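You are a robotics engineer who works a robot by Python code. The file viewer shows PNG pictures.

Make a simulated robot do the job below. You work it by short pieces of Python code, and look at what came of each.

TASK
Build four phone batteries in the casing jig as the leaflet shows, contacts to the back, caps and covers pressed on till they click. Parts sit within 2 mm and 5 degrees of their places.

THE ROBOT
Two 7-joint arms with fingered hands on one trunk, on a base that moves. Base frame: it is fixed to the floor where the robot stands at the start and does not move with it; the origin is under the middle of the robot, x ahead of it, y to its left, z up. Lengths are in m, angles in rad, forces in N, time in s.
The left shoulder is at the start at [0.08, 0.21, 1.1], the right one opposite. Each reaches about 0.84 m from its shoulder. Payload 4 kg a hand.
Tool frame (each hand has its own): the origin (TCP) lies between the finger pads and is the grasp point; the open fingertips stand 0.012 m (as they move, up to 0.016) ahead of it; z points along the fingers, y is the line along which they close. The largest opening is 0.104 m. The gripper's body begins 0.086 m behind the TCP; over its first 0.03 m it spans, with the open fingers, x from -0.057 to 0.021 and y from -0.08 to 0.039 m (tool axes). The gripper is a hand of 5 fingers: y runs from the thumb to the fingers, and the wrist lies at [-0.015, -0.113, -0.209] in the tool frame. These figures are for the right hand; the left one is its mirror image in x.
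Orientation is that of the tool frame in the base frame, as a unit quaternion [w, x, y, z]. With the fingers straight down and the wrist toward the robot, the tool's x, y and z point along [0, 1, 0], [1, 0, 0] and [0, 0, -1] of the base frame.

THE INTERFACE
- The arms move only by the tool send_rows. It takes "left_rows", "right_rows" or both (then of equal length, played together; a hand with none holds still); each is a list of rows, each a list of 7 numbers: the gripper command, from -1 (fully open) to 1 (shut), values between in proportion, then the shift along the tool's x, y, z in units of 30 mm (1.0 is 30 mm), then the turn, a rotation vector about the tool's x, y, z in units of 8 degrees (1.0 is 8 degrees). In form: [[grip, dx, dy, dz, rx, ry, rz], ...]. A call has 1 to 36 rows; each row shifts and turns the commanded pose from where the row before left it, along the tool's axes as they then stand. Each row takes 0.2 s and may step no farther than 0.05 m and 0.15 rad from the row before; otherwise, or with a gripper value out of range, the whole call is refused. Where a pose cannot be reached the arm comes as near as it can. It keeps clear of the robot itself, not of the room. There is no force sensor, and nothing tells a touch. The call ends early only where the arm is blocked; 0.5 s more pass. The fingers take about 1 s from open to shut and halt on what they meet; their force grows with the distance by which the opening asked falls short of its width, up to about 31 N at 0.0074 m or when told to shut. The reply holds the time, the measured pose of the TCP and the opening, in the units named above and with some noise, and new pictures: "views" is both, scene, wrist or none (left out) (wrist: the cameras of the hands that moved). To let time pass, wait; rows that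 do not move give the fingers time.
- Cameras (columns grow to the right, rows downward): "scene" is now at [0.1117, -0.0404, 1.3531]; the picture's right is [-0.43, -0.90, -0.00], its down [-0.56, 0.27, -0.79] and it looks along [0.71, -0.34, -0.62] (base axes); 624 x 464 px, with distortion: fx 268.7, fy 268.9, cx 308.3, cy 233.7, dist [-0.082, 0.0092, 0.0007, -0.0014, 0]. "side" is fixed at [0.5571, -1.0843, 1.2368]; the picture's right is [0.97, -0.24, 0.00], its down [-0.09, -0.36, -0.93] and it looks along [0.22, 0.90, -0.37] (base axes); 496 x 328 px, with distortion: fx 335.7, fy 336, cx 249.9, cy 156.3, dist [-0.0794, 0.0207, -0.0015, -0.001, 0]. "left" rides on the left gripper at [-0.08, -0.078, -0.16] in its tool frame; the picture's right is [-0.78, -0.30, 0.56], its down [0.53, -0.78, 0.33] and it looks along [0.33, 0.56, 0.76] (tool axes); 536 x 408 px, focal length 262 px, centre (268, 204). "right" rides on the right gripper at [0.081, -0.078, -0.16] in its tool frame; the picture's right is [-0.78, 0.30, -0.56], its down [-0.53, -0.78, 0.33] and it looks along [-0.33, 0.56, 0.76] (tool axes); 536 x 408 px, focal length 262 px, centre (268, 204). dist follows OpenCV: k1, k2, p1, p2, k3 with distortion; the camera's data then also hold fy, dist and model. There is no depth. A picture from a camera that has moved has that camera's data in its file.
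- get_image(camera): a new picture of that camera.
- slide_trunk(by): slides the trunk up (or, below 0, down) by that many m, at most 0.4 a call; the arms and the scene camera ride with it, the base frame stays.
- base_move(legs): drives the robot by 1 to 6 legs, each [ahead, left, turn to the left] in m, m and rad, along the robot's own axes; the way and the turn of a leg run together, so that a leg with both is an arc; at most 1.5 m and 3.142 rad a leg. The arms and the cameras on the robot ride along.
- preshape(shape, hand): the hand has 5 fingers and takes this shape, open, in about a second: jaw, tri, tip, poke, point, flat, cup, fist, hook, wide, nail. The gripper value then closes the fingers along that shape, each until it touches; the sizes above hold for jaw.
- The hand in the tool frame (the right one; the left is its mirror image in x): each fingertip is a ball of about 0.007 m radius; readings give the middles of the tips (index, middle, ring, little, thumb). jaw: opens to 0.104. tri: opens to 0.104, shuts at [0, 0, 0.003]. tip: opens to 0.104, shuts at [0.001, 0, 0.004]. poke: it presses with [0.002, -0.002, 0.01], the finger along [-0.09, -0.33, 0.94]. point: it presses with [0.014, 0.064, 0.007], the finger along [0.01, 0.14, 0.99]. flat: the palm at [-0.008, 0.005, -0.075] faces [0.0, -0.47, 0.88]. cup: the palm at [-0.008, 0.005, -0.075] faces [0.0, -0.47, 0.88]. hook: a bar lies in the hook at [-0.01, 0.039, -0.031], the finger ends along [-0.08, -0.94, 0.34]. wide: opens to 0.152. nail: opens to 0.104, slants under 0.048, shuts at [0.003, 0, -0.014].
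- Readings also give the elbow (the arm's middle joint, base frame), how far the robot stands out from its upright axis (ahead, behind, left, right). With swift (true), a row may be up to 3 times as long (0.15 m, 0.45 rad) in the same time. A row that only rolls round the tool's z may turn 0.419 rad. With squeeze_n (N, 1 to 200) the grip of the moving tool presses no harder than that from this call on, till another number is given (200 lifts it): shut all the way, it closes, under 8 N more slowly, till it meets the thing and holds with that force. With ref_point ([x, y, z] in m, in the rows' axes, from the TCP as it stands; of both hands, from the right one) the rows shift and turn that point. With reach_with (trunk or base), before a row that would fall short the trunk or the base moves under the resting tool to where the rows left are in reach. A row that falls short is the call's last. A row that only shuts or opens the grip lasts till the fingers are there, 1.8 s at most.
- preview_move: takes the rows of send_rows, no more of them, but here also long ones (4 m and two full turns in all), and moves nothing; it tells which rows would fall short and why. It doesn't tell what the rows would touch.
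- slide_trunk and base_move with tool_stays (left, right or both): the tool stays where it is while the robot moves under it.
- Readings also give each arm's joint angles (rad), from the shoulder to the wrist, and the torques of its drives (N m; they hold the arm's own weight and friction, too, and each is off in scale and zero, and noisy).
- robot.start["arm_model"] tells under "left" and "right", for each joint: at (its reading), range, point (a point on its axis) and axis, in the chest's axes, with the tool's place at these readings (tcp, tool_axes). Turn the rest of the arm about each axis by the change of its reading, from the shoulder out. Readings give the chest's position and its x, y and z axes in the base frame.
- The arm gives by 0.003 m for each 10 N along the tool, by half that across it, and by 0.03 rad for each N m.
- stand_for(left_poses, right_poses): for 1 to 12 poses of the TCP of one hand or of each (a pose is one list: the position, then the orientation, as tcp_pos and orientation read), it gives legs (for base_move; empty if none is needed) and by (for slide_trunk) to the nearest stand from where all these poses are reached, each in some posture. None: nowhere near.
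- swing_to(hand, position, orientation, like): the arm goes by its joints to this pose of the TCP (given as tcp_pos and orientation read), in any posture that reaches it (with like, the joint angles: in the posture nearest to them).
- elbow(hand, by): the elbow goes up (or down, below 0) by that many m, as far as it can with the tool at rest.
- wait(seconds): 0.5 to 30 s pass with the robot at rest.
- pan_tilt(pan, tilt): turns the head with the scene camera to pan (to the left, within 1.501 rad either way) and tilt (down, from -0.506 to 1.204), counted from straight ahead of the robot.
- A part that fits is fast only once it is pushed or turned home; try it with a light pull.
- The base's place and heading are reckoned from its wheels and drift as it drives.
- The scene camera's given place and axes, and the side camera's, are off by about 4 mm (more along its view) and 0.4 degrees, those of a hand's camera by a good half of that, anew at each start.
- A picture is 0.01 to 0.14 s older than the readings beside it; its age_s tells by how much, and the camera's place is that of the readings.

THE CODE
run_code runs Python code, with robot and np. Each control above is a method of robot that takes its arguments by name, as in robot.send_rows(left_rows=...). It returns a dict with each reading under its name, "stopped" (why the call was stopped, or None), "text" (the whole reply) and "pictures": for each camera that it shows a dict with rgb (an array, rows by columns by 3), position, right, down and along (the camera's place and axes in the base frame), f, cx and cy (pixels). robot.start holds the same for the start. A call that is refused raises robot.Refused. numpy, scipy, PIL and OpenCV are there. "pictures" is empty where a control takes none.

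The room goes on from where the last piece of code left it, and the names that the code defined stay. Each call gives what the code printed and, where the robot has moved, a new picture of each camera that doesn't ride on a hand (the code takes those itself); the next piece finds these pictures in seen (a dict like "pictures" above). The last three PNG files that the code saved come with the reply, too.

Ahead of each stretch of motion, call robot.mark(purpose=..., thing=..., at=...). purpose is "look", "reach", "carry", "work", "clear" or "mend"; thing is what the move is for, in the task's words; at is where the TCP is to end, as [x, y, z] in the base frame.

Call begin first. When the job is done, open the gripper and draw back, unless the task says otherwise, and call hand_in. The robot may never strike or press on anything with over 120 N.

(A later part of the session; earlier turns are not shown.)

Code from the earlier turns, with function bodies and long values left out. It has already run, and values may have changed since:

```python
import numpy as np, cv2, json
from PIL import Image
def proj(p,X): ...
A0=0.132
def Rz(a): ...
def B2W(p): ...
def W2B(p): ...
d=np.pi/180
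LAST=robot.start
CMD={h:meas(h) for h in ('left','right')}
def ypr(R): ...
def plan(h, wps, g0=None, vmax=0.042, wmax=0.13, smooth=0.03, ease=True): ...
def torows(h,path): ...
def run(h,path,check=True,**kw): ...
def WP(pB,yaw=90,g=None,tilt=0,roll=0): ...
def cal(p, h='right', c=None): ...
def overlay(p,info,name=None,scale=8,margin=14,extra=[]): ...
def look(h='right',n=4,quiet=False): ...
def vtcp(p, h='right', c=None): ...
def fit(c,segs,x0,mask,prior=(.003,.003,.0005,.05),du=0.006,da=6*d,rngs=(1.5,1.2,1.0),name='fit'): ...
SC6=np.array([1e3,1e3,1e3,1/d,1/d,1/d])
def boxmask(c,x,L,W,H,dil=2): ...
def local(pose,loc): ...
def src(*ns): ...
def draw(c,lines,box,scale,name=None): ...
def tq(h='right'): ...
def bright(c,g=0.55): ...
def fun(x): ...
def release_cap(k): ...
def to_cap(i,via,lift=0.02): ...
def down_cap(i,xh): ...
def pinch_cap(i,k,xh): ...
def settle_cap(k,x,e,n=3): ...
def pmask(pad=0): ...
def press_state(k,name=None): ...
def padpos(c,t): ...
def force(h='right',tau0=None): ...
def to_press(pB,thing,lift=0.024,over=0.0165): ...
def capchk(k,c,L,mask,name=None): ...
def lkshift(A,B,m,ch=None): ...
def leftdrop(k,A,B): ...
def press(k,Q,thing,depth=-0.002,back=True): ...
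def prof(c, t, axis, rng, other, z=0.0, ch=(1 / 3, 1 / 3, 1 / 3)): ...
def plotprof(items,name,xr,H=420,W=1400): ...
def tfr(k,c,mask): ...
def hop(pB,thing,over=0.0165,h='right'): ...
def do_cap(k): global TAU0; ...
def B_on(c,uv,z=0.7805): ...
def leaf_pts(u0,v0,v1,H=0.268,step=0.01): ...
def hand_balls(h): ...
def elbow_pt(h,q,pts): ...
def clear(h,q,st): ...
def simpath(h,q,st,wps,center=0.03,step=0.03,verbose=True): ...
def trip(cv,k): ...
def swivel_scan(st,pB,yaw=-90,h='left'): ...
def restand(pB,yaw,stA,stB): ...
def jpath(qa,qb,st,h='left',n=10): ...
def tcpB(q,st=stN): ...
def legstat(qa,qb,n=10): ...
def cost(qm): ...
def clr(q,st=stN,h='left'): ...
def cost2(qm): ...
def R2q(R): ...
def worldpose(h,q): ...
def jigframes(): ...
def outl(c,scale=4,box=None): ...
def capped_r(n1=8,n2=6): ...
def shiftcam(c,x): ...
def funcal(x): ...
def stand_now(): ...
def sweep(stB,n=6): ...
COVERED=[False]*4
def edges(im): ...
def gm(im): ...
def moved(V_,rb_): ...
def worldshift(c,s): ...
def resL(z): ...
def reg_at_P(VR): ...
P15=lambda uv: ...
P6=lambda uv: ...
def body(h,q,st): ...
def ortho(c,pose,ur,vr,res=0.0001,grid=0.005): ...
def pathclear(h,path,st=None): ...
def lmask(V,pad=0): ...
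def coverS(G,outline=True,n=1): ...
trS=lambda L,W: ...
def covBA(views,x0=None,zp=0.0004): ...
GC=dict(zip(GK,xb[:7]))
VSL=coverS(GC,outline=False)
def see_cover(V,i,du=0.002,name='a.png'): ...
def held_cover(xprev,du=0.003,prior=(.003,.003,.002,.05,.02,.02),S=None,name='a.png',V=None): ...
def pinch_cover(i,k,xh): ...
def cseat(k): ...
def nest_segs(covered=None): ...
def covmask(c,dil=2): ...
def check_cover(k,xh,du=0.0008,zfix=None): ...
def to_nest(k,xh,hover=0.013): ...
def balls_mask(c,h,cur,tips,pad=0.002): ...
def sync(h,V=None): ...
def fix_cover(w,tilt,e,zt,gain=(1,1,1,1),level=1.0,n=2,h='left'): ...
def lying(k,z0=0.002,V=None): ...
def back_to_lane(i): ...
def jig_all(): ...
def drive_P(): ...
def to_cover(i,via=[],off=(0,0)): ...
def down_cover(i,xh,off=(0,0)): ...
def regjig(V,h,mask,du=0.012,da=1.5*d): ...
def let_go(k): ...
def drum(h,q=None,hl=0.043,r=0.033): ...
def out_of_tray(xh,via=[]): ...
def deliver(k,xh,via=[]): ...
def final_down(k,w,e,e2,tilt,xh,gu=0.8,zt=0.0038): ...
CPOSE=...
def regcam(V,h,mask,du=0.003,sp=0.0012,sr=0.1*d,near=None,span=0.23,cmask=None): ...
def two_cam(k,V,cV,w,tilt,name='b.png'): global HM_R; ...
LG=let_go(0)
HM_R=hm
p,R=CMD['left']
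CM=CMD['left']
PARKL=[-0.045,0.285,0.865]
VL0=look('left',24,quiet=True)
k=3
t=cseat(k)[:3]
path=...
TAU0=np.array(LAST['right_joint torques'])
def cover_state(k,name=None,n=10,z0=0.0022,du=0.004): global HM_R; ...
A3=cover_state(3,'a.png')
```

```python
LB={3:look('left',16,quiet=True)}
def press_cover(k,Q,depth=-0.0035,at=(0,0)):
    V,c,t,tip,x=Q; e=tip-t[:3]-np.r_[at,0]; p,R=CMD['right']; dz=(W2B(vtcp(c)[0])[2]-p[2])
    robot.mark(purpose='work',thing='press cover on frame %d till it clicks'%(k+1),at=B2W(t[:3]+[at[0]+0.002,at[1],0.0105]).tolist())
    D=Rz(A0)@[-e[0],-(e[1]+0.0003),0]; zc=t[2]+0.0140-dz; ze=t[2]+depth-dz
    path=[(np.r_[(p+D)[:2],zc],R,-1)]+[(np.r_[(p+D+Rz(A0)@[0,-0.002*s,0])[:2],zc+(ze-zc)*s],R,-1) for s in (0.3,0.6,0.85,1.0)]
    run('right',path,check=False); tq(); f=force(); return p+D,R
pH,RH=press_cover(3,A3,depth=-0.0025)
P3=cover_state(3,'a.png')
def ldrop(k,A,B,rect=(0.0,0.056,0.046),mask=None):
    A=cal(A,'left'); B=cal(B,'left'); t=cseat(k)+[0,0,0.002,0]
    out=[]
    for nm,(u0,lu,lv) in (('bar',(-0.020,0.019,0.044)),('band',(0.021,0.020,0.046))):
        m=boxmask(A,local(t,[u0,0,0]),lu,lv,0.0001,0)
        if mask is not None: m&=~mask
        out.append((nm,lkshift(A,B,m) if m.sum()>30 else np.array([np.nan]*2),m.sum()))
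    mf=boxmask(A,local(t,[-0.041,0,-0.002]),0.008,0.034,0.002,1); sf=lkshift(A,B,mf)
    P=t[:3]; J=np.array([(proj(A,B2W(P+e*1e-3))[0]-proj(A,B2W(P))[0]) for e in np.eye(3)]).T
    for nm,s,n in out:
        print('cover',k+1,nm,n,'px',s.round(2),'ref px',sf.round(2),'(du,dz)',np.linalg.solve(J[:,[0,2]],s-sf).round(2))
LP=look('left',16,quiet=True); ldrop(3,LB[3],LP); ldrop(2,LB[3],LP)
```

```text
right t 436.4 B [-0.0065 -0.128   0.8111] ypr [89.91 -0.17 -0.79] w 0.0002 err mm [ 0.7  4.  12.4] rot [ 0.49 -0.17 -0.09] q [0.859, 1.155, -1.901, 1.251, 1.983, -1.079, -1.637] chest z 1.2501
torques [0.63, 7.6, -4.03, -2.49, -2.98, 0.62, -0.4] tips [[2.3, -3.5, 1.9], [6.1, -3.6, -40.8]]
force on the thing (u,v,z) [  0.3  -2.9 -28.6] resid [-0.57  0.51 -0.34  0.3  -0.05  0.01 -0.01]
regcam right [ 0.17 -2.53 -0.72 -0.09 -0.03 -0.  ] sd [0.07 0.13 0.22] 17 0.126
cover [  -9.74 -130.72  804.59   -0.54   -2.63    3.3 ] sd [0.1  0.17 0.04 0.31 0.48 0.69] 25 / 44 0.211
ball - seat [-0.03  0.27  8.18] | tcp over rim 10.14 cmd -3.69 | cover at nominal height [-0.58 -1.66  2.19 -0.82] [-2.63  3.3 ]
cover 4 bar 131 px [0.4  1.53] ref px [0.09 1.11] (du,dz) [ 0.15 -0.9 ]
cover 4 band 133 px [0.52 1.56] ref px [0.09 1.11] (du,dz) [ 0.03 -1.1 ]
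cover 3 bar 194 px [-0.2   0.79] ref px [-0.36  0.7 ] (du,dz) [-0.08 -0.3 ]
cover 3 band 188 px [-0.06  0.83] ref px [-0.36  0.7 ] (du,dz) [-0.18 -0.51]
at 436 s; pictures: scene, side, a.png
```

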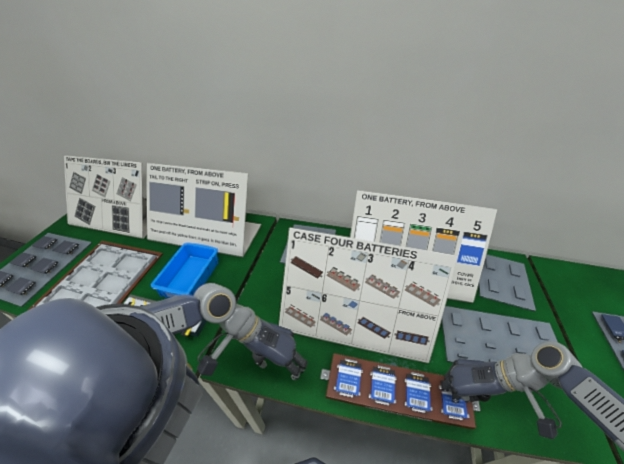

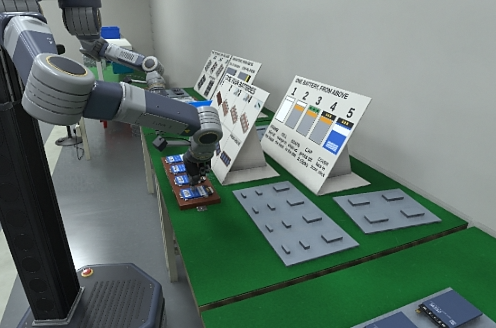

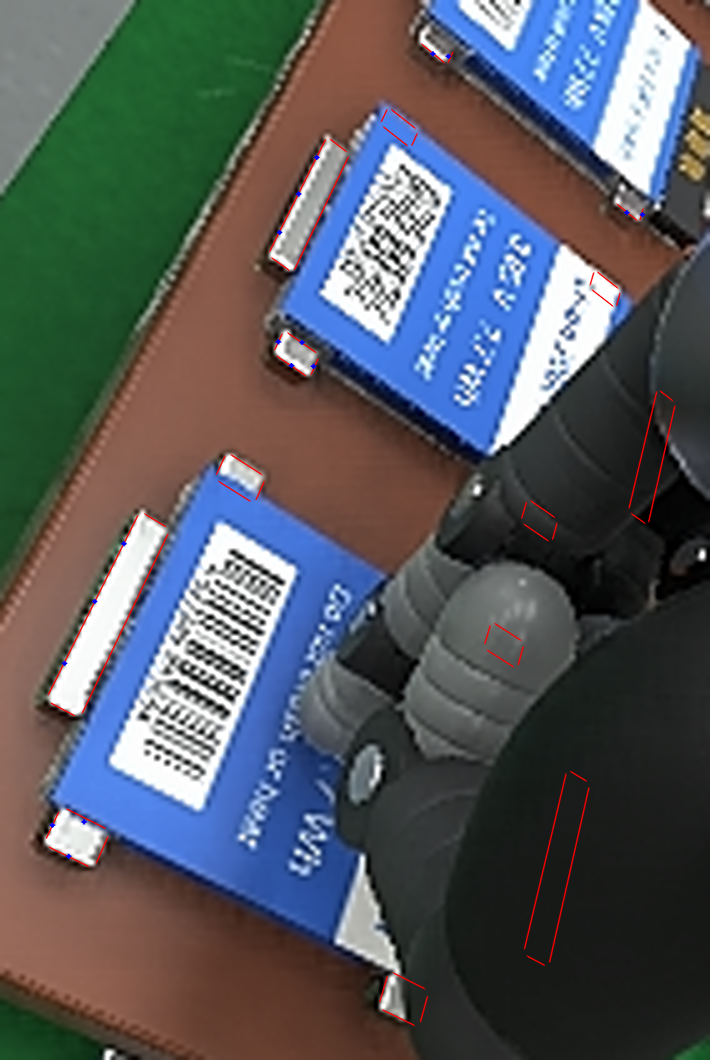

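```python
ims=[]
for Q in (A3,P3):
    ims.append(ortho(bright(Q[1],0.6),cseat(3)+[0,0,0.0,0],(-0.046,0.034),(-0.04,0.04),0.0001))
Image.fromarray(np.hstack(ims)).save('a.png')
ims=[]
for Q in (LB[3],LP):
    c=cal(Q,'left'); u=proj(c,B2W(cseat(3)[:3]))[0].astype(int); ims.append(draw(bright(c,0.65),[],(u[0]-28,u[1]-30,u[0]+28,u[1]+36),14))
Image.fromarray(np.hstack(ims)).save('b.png')
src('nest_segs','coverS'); print(GC)
```

```text
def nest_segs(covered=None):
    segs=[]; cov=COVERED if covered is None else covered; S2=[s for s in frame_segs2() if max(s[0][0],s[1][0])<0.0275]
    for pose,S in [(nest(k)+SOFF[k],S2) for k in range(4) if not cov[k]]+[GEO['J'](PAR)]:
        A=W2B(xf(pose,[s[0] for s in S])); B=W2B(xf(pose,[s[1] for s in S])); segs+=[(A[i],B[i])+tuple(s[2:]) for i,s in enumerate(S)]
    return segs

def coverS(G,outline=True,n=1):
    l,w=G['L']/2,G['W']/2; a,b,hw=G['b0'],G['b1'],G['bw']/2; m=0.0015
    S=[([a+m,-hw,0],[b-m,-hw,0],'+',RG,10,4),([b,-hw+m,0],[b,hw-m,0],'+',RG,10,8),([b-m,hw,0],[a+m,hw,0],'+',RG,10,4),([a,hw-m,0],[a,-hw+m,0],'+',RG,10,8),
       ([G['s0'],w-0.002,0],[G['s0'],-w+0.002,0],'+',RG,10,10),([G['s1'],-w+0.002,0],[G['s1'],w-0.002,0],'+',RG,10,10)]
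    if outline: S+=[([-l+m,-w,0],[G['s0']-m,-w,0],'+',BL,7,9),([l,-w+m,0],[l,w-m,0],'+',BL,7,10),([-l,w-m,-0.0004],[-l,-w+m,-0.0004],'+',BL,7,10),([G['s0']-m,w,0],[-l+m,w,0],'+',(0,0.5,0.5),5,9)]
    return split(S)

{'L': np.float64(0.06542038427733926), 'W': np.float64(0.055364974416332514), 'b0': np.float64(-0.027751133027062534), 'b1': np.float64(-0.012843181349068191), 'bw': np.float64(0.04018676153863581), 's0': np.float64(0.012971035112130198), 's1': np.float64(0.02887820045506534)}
at 436 s; pictures: a.png, b.png
```

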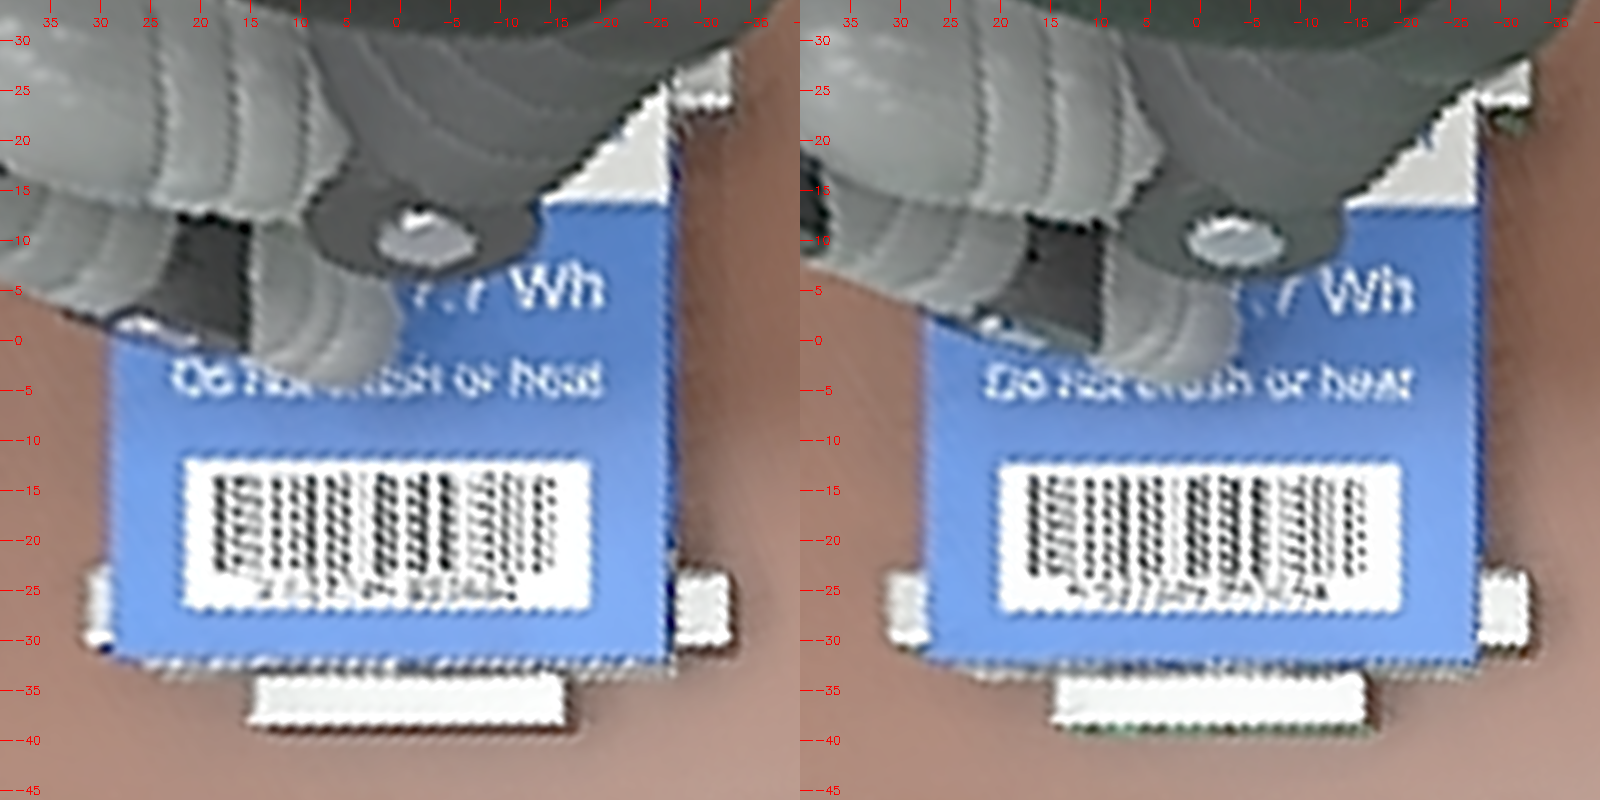

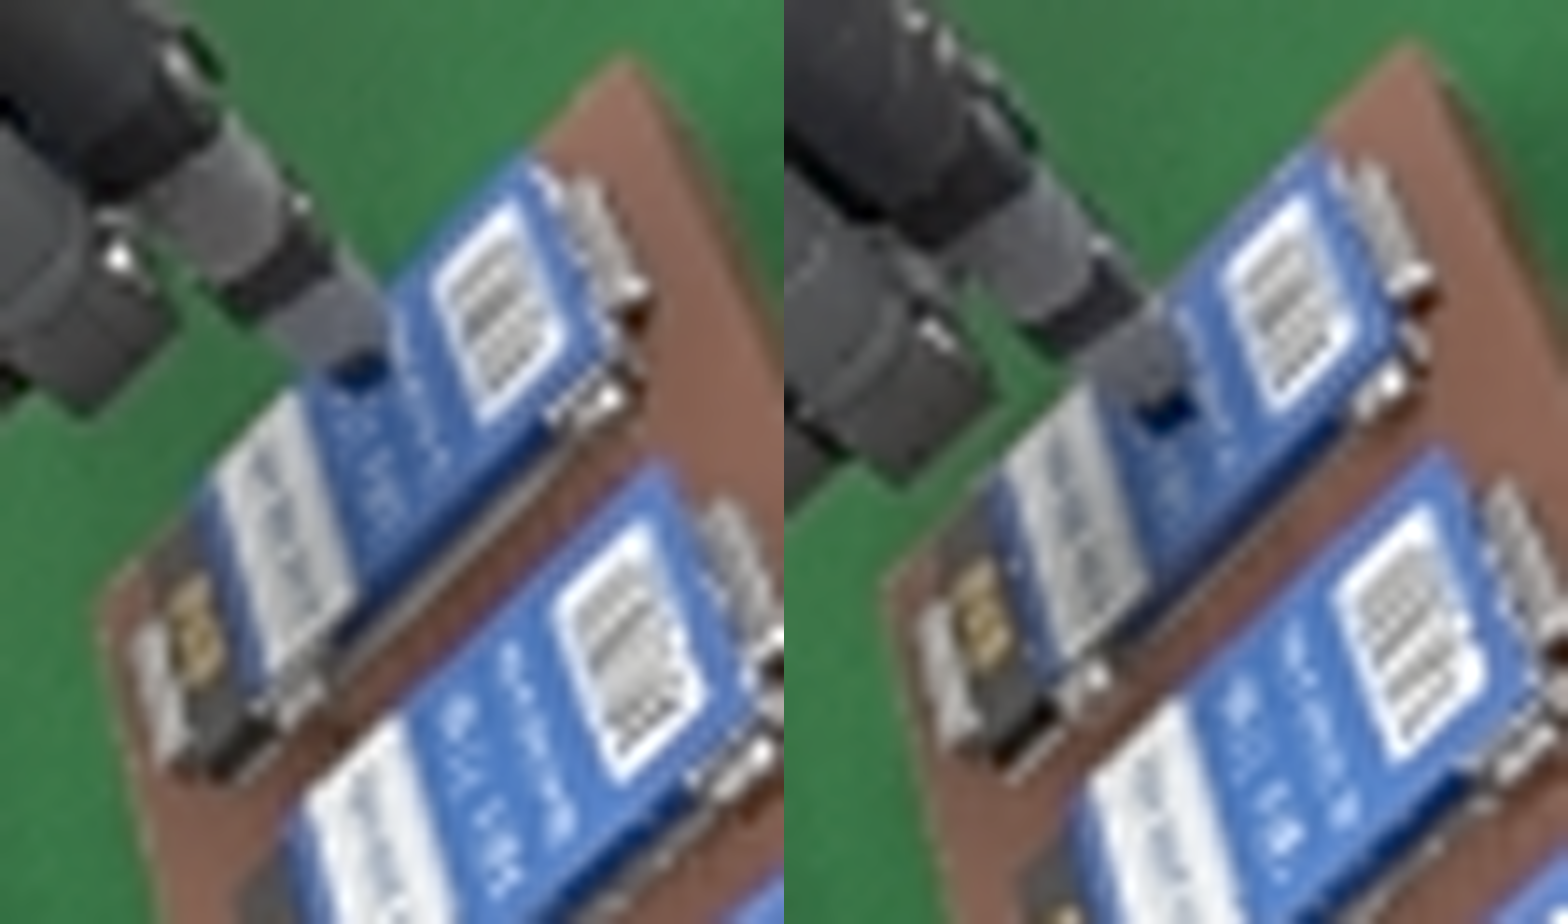

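```python
def unpress(k,pH,RH):
    robot.mark(purpose='clear',thing='cover on frame %d'%(k+1),at=pH.tolist())
    p,R=CMD['right']; run('right',[(p+(pH-p)*s,RH,-1) for s in (0.35,0.7,1.0)],check=False)
unpress(3,pH,RH)
B3=cover_state(3); LA={3:look('left',16,quiet=True)}; ldrop(3,LB[3],LA[3]); ldrop(2,LB[3],LA[3])
def cmp_pics(k,QA,QB,LA_,LB_,z=14):
    Image.fromarray(np.hstack([ortho(bright(Q[1],0.6),cseat(k),(-0.046,0.034),(-0.04,0.04),0.0001) for Q in (QA,QB)])).save('a.png')
    ims=[]
    for Q in (LA_,LB_):
        c=cal(Q,'left'); u=proj(c,B2W(cseat(k)[:3]))[0].astype(int); s=int(392/z); ims.append(draw(bright(c,0.65),[],(u[0]-s,u[1]-s,u[0]+s,u[1]+int(1.3*s)),z))
    Image.fromarray(np.hstack(ims)).save('b.png')
cmp_pics(3,A3,B3,LB[3],LA[3])
```

```text
right t 437.5 B [-0.0061 -0.1287  0.8208] ypr [90.04 -0.25 -0.33] w 0.0002 err mm [1.1 1.3 0.9] rot [ 0.03 -0.25  0.04] q [0.871, 1.192, -1.906, 1.297, 1.988, -1.073, -1.607] chest z 1.2492
regcam right [ 0.55 -1.23 -0.76 -0.01 -0.01 -0.  ] sd [0.05 0.07 0.18] 14 0.064
cover [  -8.8  -129.88  804.59   -0.47   -2.01    2.55] sd [0.09 0.14 0.04 0.25 0.41 0.66] 25 / 44 0.18
ball - seat [-0.78  4.36 14.93] | tcp over rim 19.33 cmd 17.5 | cover at nominal height [ 0.36 -0.81  2.19 -0.75] [-2.01  2.55]
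cover 4 bar 131 px [0.32 1.71] ref px [0.56 1.27] (du,dz) [ 0.9  -0.25]
cover 4 band 133 px [0.46 1.65] ref px [0.56 1.27] (du,dz) [ 0.63 -0.35]
cover 3 bar 194 px [0.26 0.87] ref px [0.09 0.61] (du,dz) [ 0.12 -0.53]
cover 3 band 188 px [0.29 0.72] ref px [0.09 0.61] (du,dz) [-0.1  -0.38]
at 437 s; pictures: scene, side, a.png, b.png
```

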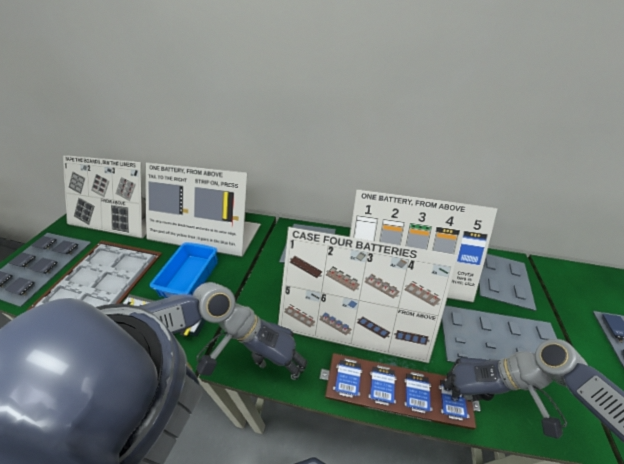

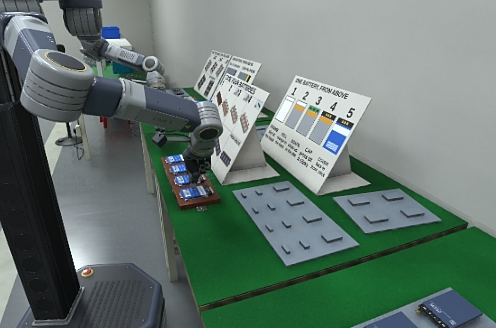

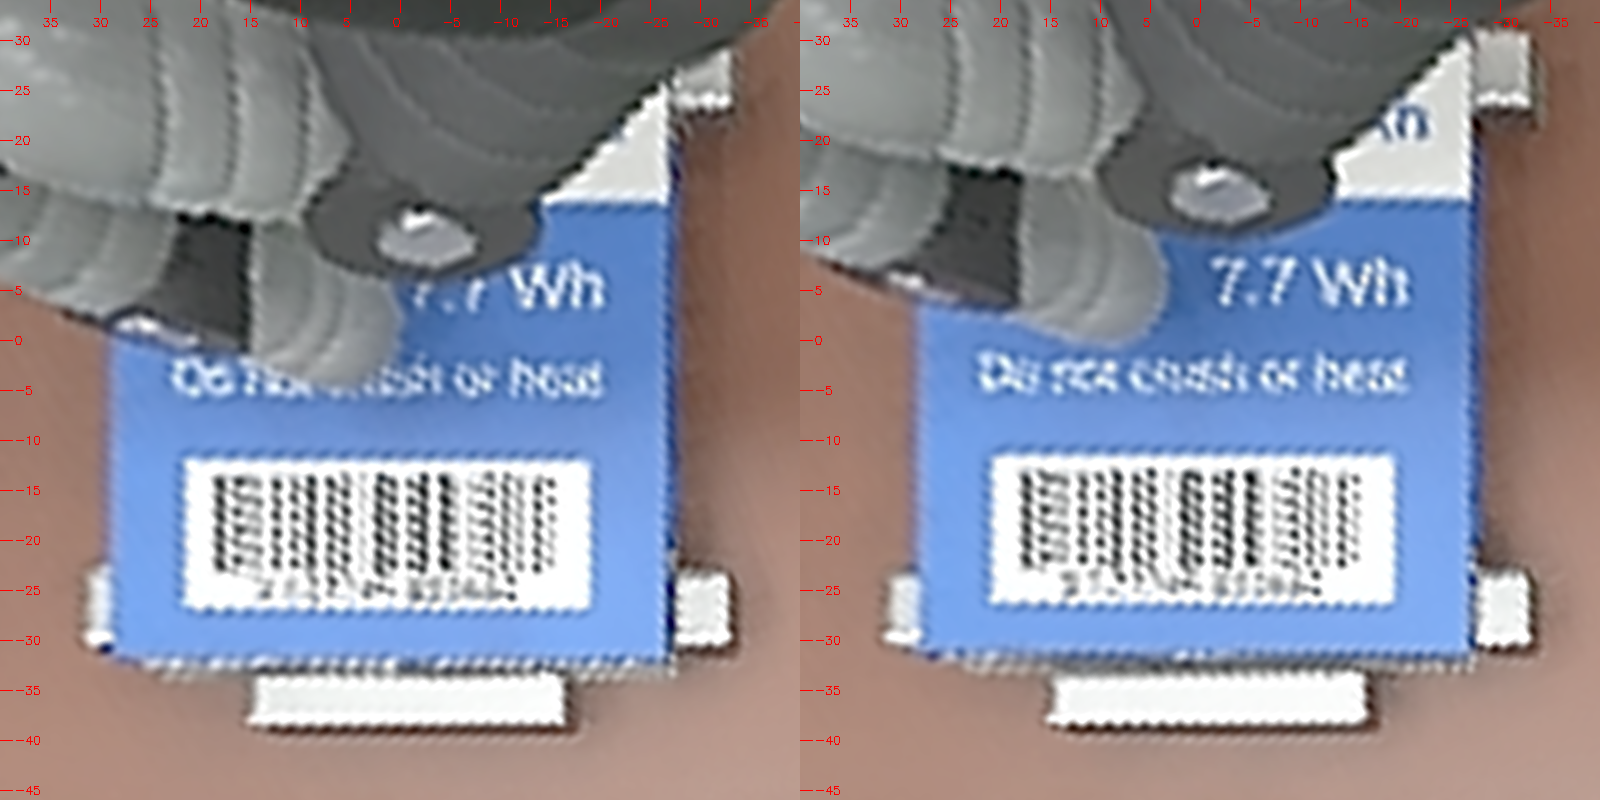

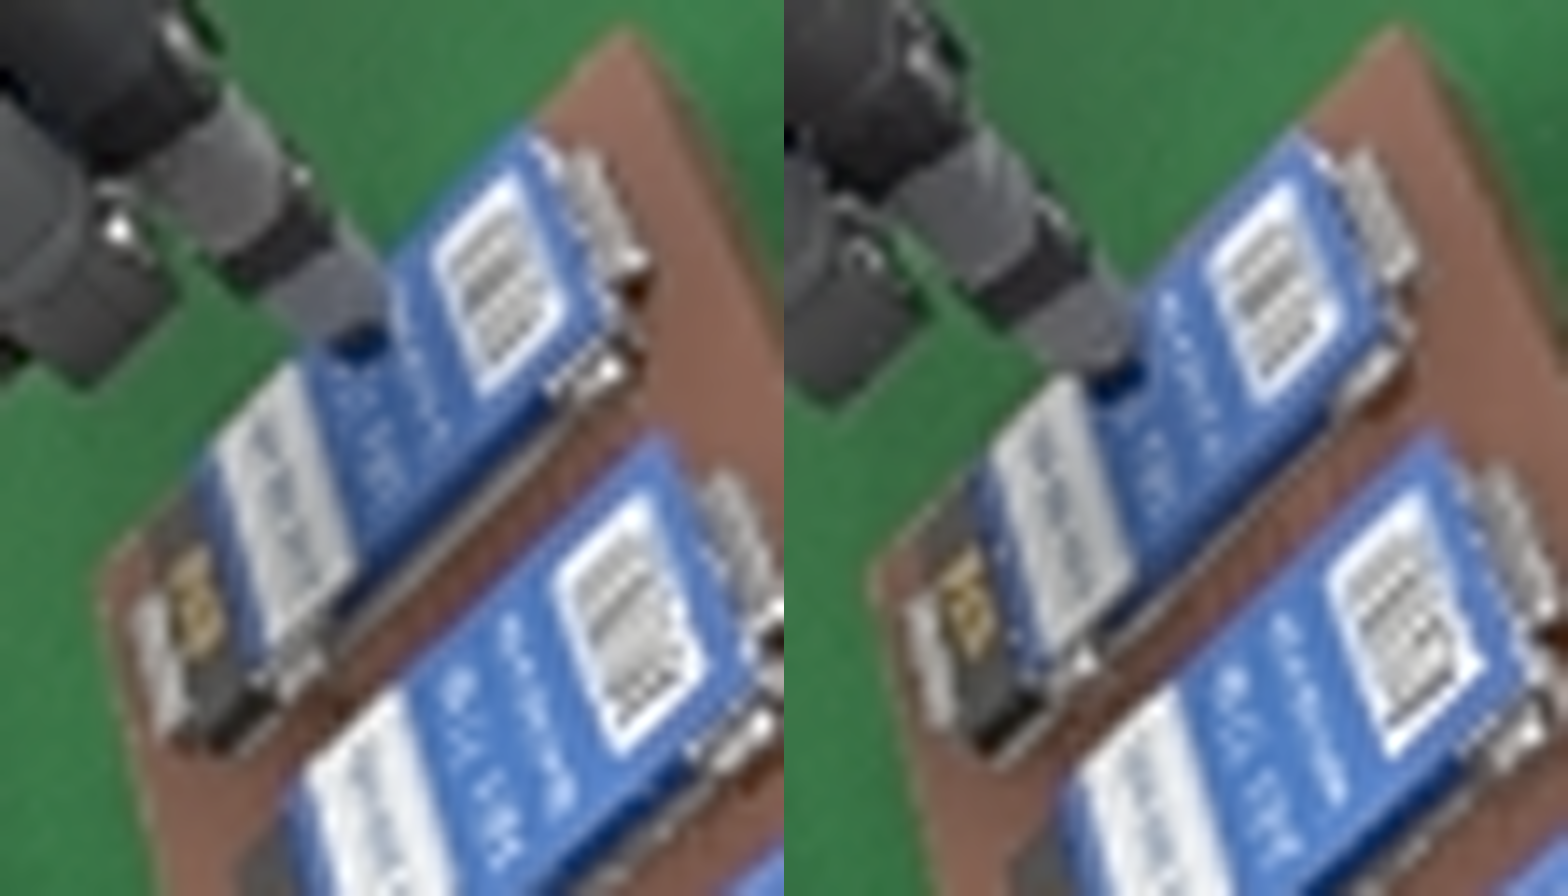

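```python
def ldrop(k,A,B,mask=None,h='left'):
    A=cal(A,h); B=cal(B,h); t=cseat(k)+[0,0,0.002,0]
    c0=A; res={}
    for nm,(u0,lu,lv,z,ch) in (('bar',(-0.020,0.020,0.046,0,(1,0,0))),('band',(0.021,0.020,0.048,0,(1,0,0))),('pads',(0.0395,0.009,0.030,-0.001,(1.0,0.3,-1.3)))):
        m=boxmask(A,local(t,[u0,0,0])+[0,0,z,0],lu,lv,0.0001,0)
        if mask is not None: m&=~mask
        if m.sum()<15: continue
        P=local(t,[u0,0,0])[:3]; J=np.array([(proj(A,B2W(P+e*1e-3))[0]-proj(A,B2W(P))[0]) for e in np.eye(3)]).T
        s=lkshift(A,B,m,ch); res[nm]=np.linalg.solve(J[:,[0,2]],s); print('  cover',k+1,nm,m.sum(),'px',s.round(2),'as (du,dz)',res[nm].round(2))
    if 'pads' in res: print('cover',k+1,'against its cap (du,dz): bar',(res['bar']-res['pads']).round(2),'band',(res['band']-res['pads']).round(2))
for k in (3,2,1): ldrop(k,LB[3],LA[3])
# side profile: top edge, skirt, frame wall
def sideprof(k,Q,h='left'):
    c=cal(Q,h); sg=1 if h=='left' else -1; t=cseat(k)
    ys,xs=np.mgrid[0:408,0:536]; u=proj(c,B2W(t[:3]))[0]; m=(abs(xs-u[0])<90)&(abs(ys-u[1])<90); xs=xs[m]; ys=ys[m]
    D=c['along'][None]+((xs-c['cx'])/c['f'])[:,None]*c['right']+((ys-c['cy'])/c['f'])[:,None]*c['down']
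    o=(W2B(c['position'])-t[:3])@Rz(t[3]); Dl=D@Rz(A0)@Rz(t[3]); s=(sg*0.0277-o[1])/Dl[:,1]; L=o+Dl*s[:,None]
    ok=(L[:,0]>-0.016)&(L[:,0]<0.010)&(abs(L[:,2])<0.014); return L[ok,2]*1e3,c['rgb'][ys[ok],xs[ok]].astype(float)
it=[]
for k in (3,2):
    grp=[]
    for Q,l,cs in ((LB[3],'before',((200,120,120),(120,120,220))),(LA[3],'after',((220,0,0),(0,0,200)))):
        a,v=sideprof(k,Q); grp+=[((a,v[:,0]*1.5),cs[0],l+' R'),((a,v[:,2]*1.5),cs[1],l+' B')]
    it.append(grp)
plotprof(it,'a.png',(-12,10))
```

```text
cover 4 bar 158 px [0.3  1.67] as (du,dz) [ 1.71 -2.43]
  cover 4 band 143 px [0.44 1.53] as (du,dz) [ 1.59 -2.49]
  cover 4 pads 44 px [0.17 0.76] as (du,dz) [ 0.91 -1.2 ]
cover 4 against its cap (du,dz): bar [ 0.8  -1.23] band [ 0.68 -1.29]
  cover 3 bar 196 px [0.25 0.87] as (du,dz) [ 0.74 -1.36]
  cover 3 band 192 px [0.29 0.71] as (du,dz) [ 0.62 -1.24]
  cover 3 pads 61 px [0.28 0.82] as (du,dz) [ 0.85 -1.38]
cover 3 against its cap (du,dz): bar [-0.12  0.03] band [-0.24  0.14]
  cover 2 bar 274 px [0.25 0.91] as (du,dz) [ 0.77 -1.4 ]
  cover 2 band 285 px [0.2  0.47] as (du,dz) [ 0.41 -0.83]
  cover 2 pads 79 px [0.32 0.85] as (du,dz) [ 0.87 -1.48]
cover 2 against its cap (du,dz): bar [-0.1   0.08] band [-0.46  0.65]
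at 437 s; pictures: a.png
```

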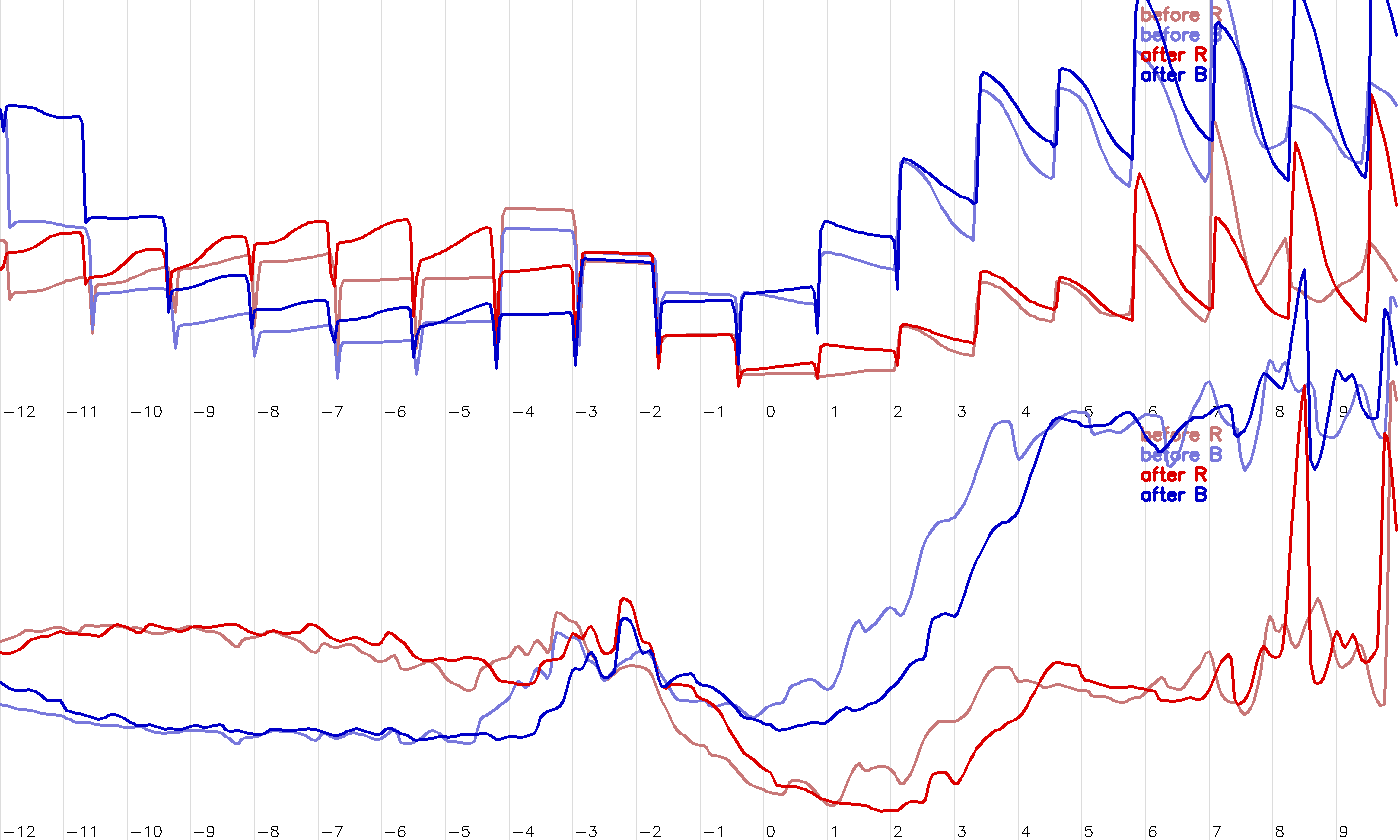

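```python
print('before -> pressed'); 
for k in (3,2): ldrop(k,LB[3],LP)
print('pressed -> after'); 
for k in (3,2): ldrop(k,LP,LA[3])
it=[]; it2=[]; it3=[]
cols3=[(120,120,120),(220,0,0),(0,0,220)]
for ch,lab in (((1,0,0),'R'),((0,0,1),'B')):
    it.append([(prof(Q[1],cseat(3),0,(-0.042,-0.022),[(-0.026,-0.018)],ch=ch),cols3[i],l+lab+' right') for i,(Q,l) in enumerate(((A3,'before'),(P3,'pressed'),(B3,'after')))])
it.append([(prof(Q[1],cseat(3),0,(-0.042,-0.022),[(0.017,0.025)],ch=(1,0,0)),cols3[i],l+'R left') for i,(Q,l) in enumerate(((A3,'before'),(P3,'pressed'),(B3,'after')))])
plotprof(it,'a.png',(-40,-26))
Image.fromarray(np.vstack([ortho(bright(Q[1],0.6),cseat(3),(-0.042,-0.020),(-0.036,0.036),0.00005) for Q in (A3,P3,B3)])).save('b.png')
```

```text
before -> pressed
  cover 4 bar 158 px [0.37 1.5 ] as (du,dz) [ 1.39 -2.31]
  cover 4 band 143 px [0.54 1.59] as (du,dz) [ 1.54 -2.7 ]
  cover 4 pads 44 px [0.31 0.86] as (du,dz) [ 0.87 -1.51]
cover 4 against its cap (du,dz): bar [ 0.52 -0.8 ] band [ 0.67 -1.18]
  cover 3 bar 196 px [-0.2   0.79] as (du,dz) [ 1.17 -0.73]
  cover 3 band 192 px [-0.06  0.83] as (du,dz) [ 1.19 -0.97]
  cover 3 pads 61 px [-0.11  0.49] as (du,dz) [ 0.82 -0.48]
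cover 3 against its cap (du,dz): bar [ 0.34 -0.24] band [ 0.37 -0.49]
pressed -> after
  cover 4 bar 151 px [-0.08  0.2 ] as (du,dz) [ 0.35 -0.15]
  cover 4 band 138 px [-0.12 -0.05] as (du,dz) [0.08 0.21]
  cover 4 pads 44 px [-0.14 -0.1 ] as (du,dz) [0.03 0.32]
cover 4 against its cap (du,dz): bar [ 0.32 -0.46] band [ 0.05 -0.1 ]
  cover 3 bar 208 px [0.46 0.08] as (du,dz) [-0.43 -0.64]
  cover 3 band 192 px [0.4  0.07] as (du,dz) [-0.37 -0.58]
  cover 3 pads 62 px [0.4  0.33] as (du,dz) [ 0.02 -0.91]
cover 3 against its cap (du,dz): bar [-0.45  0.28] band [-0.39  0.33]
at 437 s; pictures: a.png, b.png
```

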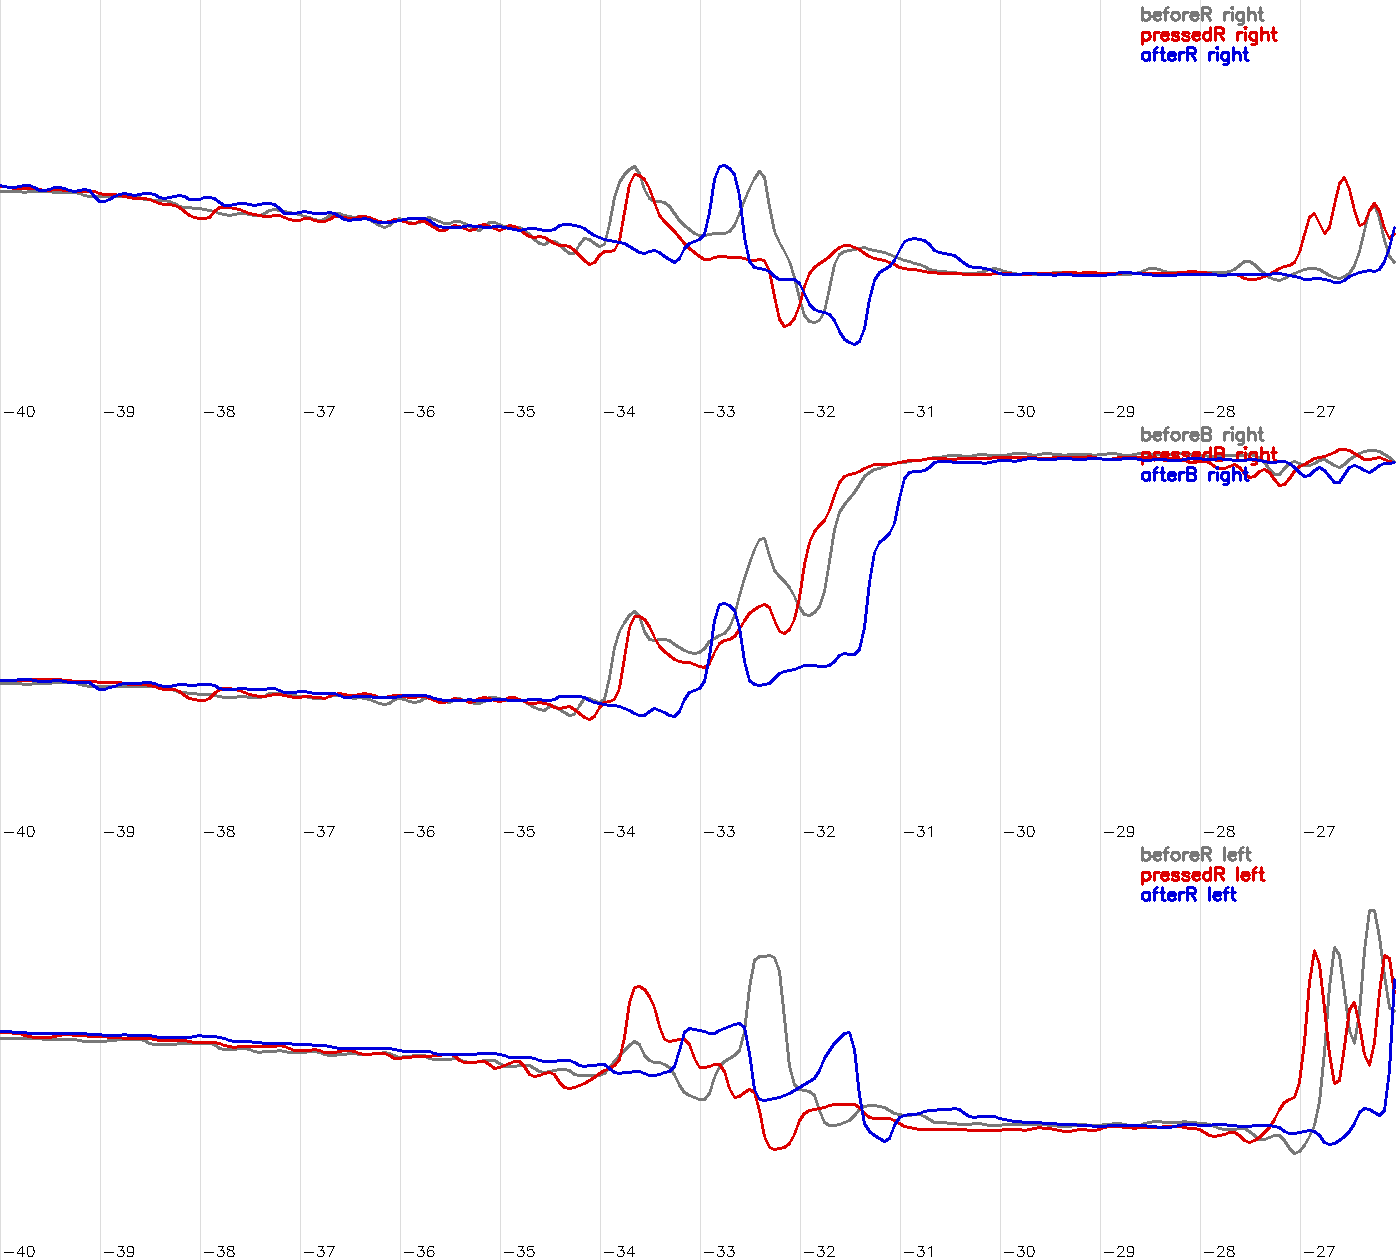

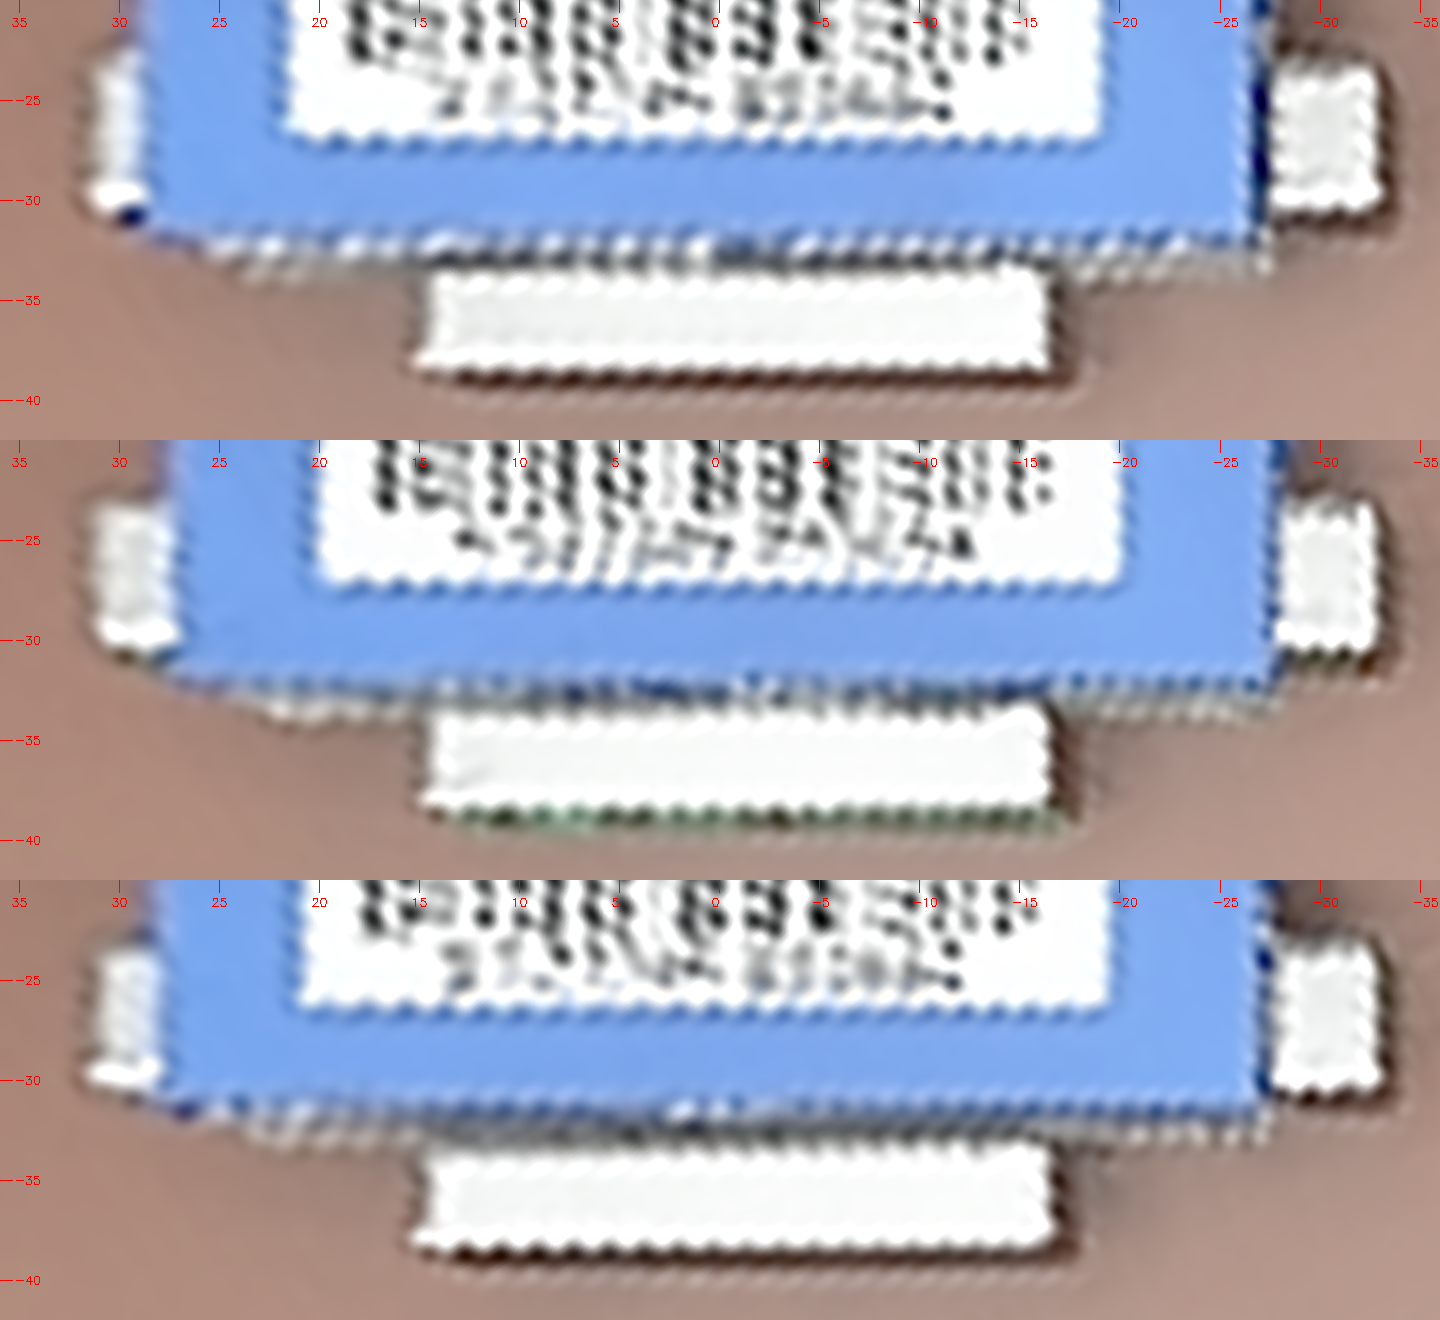

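```python
def hop_cover(k,off=(0.0022,-0.002)):
    global TAU0
    t=cseat(k)[:3]; robot.mark(purpose='reach',thing='cover on frame %d, to press it'%(k+1),at=B2W(t+[0.002,0,0.012]).tolist())
    p,R=CMD['right']; w=WP(t+[off[0],off[1],0.0165],90,roll=-0.3)
    run('right',plan('right',[(0.8*p+0.2*w[0]+[0,0,0.006],R),(0.2*p+0.8*w[0]+[0,0,0.006],w[1]),w],smooth=0.008,vmax=0.038)); tq(); TAU0=np.array(LAST['right_joint torques'])
    A=cover_state(k); LB[k]=look('left',16,quiet=True); return A
print((W2B(pH)-cseat(3)[:3])*1e3)
A2=hop_cover(2)
Image.fromarray(np.hstack([ortho(bright(A2[1],0.6),cseat(k),(-0.046,0.05),(-0.036,0.036),0.00012) for k in (0,1,2)])).save('a.png')
```

```text
[ 1.92493796 -0.92760828 17.5       ]
right t 438.8 B [-0.0085 -0.0448  0.8211] ypr [90.04 -0.13 -0.22] w 0.0002 err mm [-0.6  1.2  2.2] rot [-0.08 -0.13  0.04] q [0.735, 1.171, -1.939, 1.405, 1.904, -0.915, -1.379] chest z 1.2509
torques [0.05, 10.28, 4.05, 2.53, 0.56, 0.19, -0.08] tips [[2.8, 1.1, 2.0], [5.9, -3.5, -41.0]]
regcam right [-0.2  -1.83  0.67 -0.06 -0.13 -0.04] sd [0.04 0.04 0.12] 21 0.061
cover [ -9.83 -44.08 804.59  -0.75  -1.08   1.36] sd [0.09 0.13 0.03 0.26 0.36 0.74] 25 / 44 0.17
ball - seat [-0.31  1.39 15.46] | tcp over rim 17.45 cmd 16.5 | cover at nominal height [ 0.21 -0.11  2.19 -1.02] [-1.08  1.36]
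at 439 s; pictures: scene, side, a.png
```

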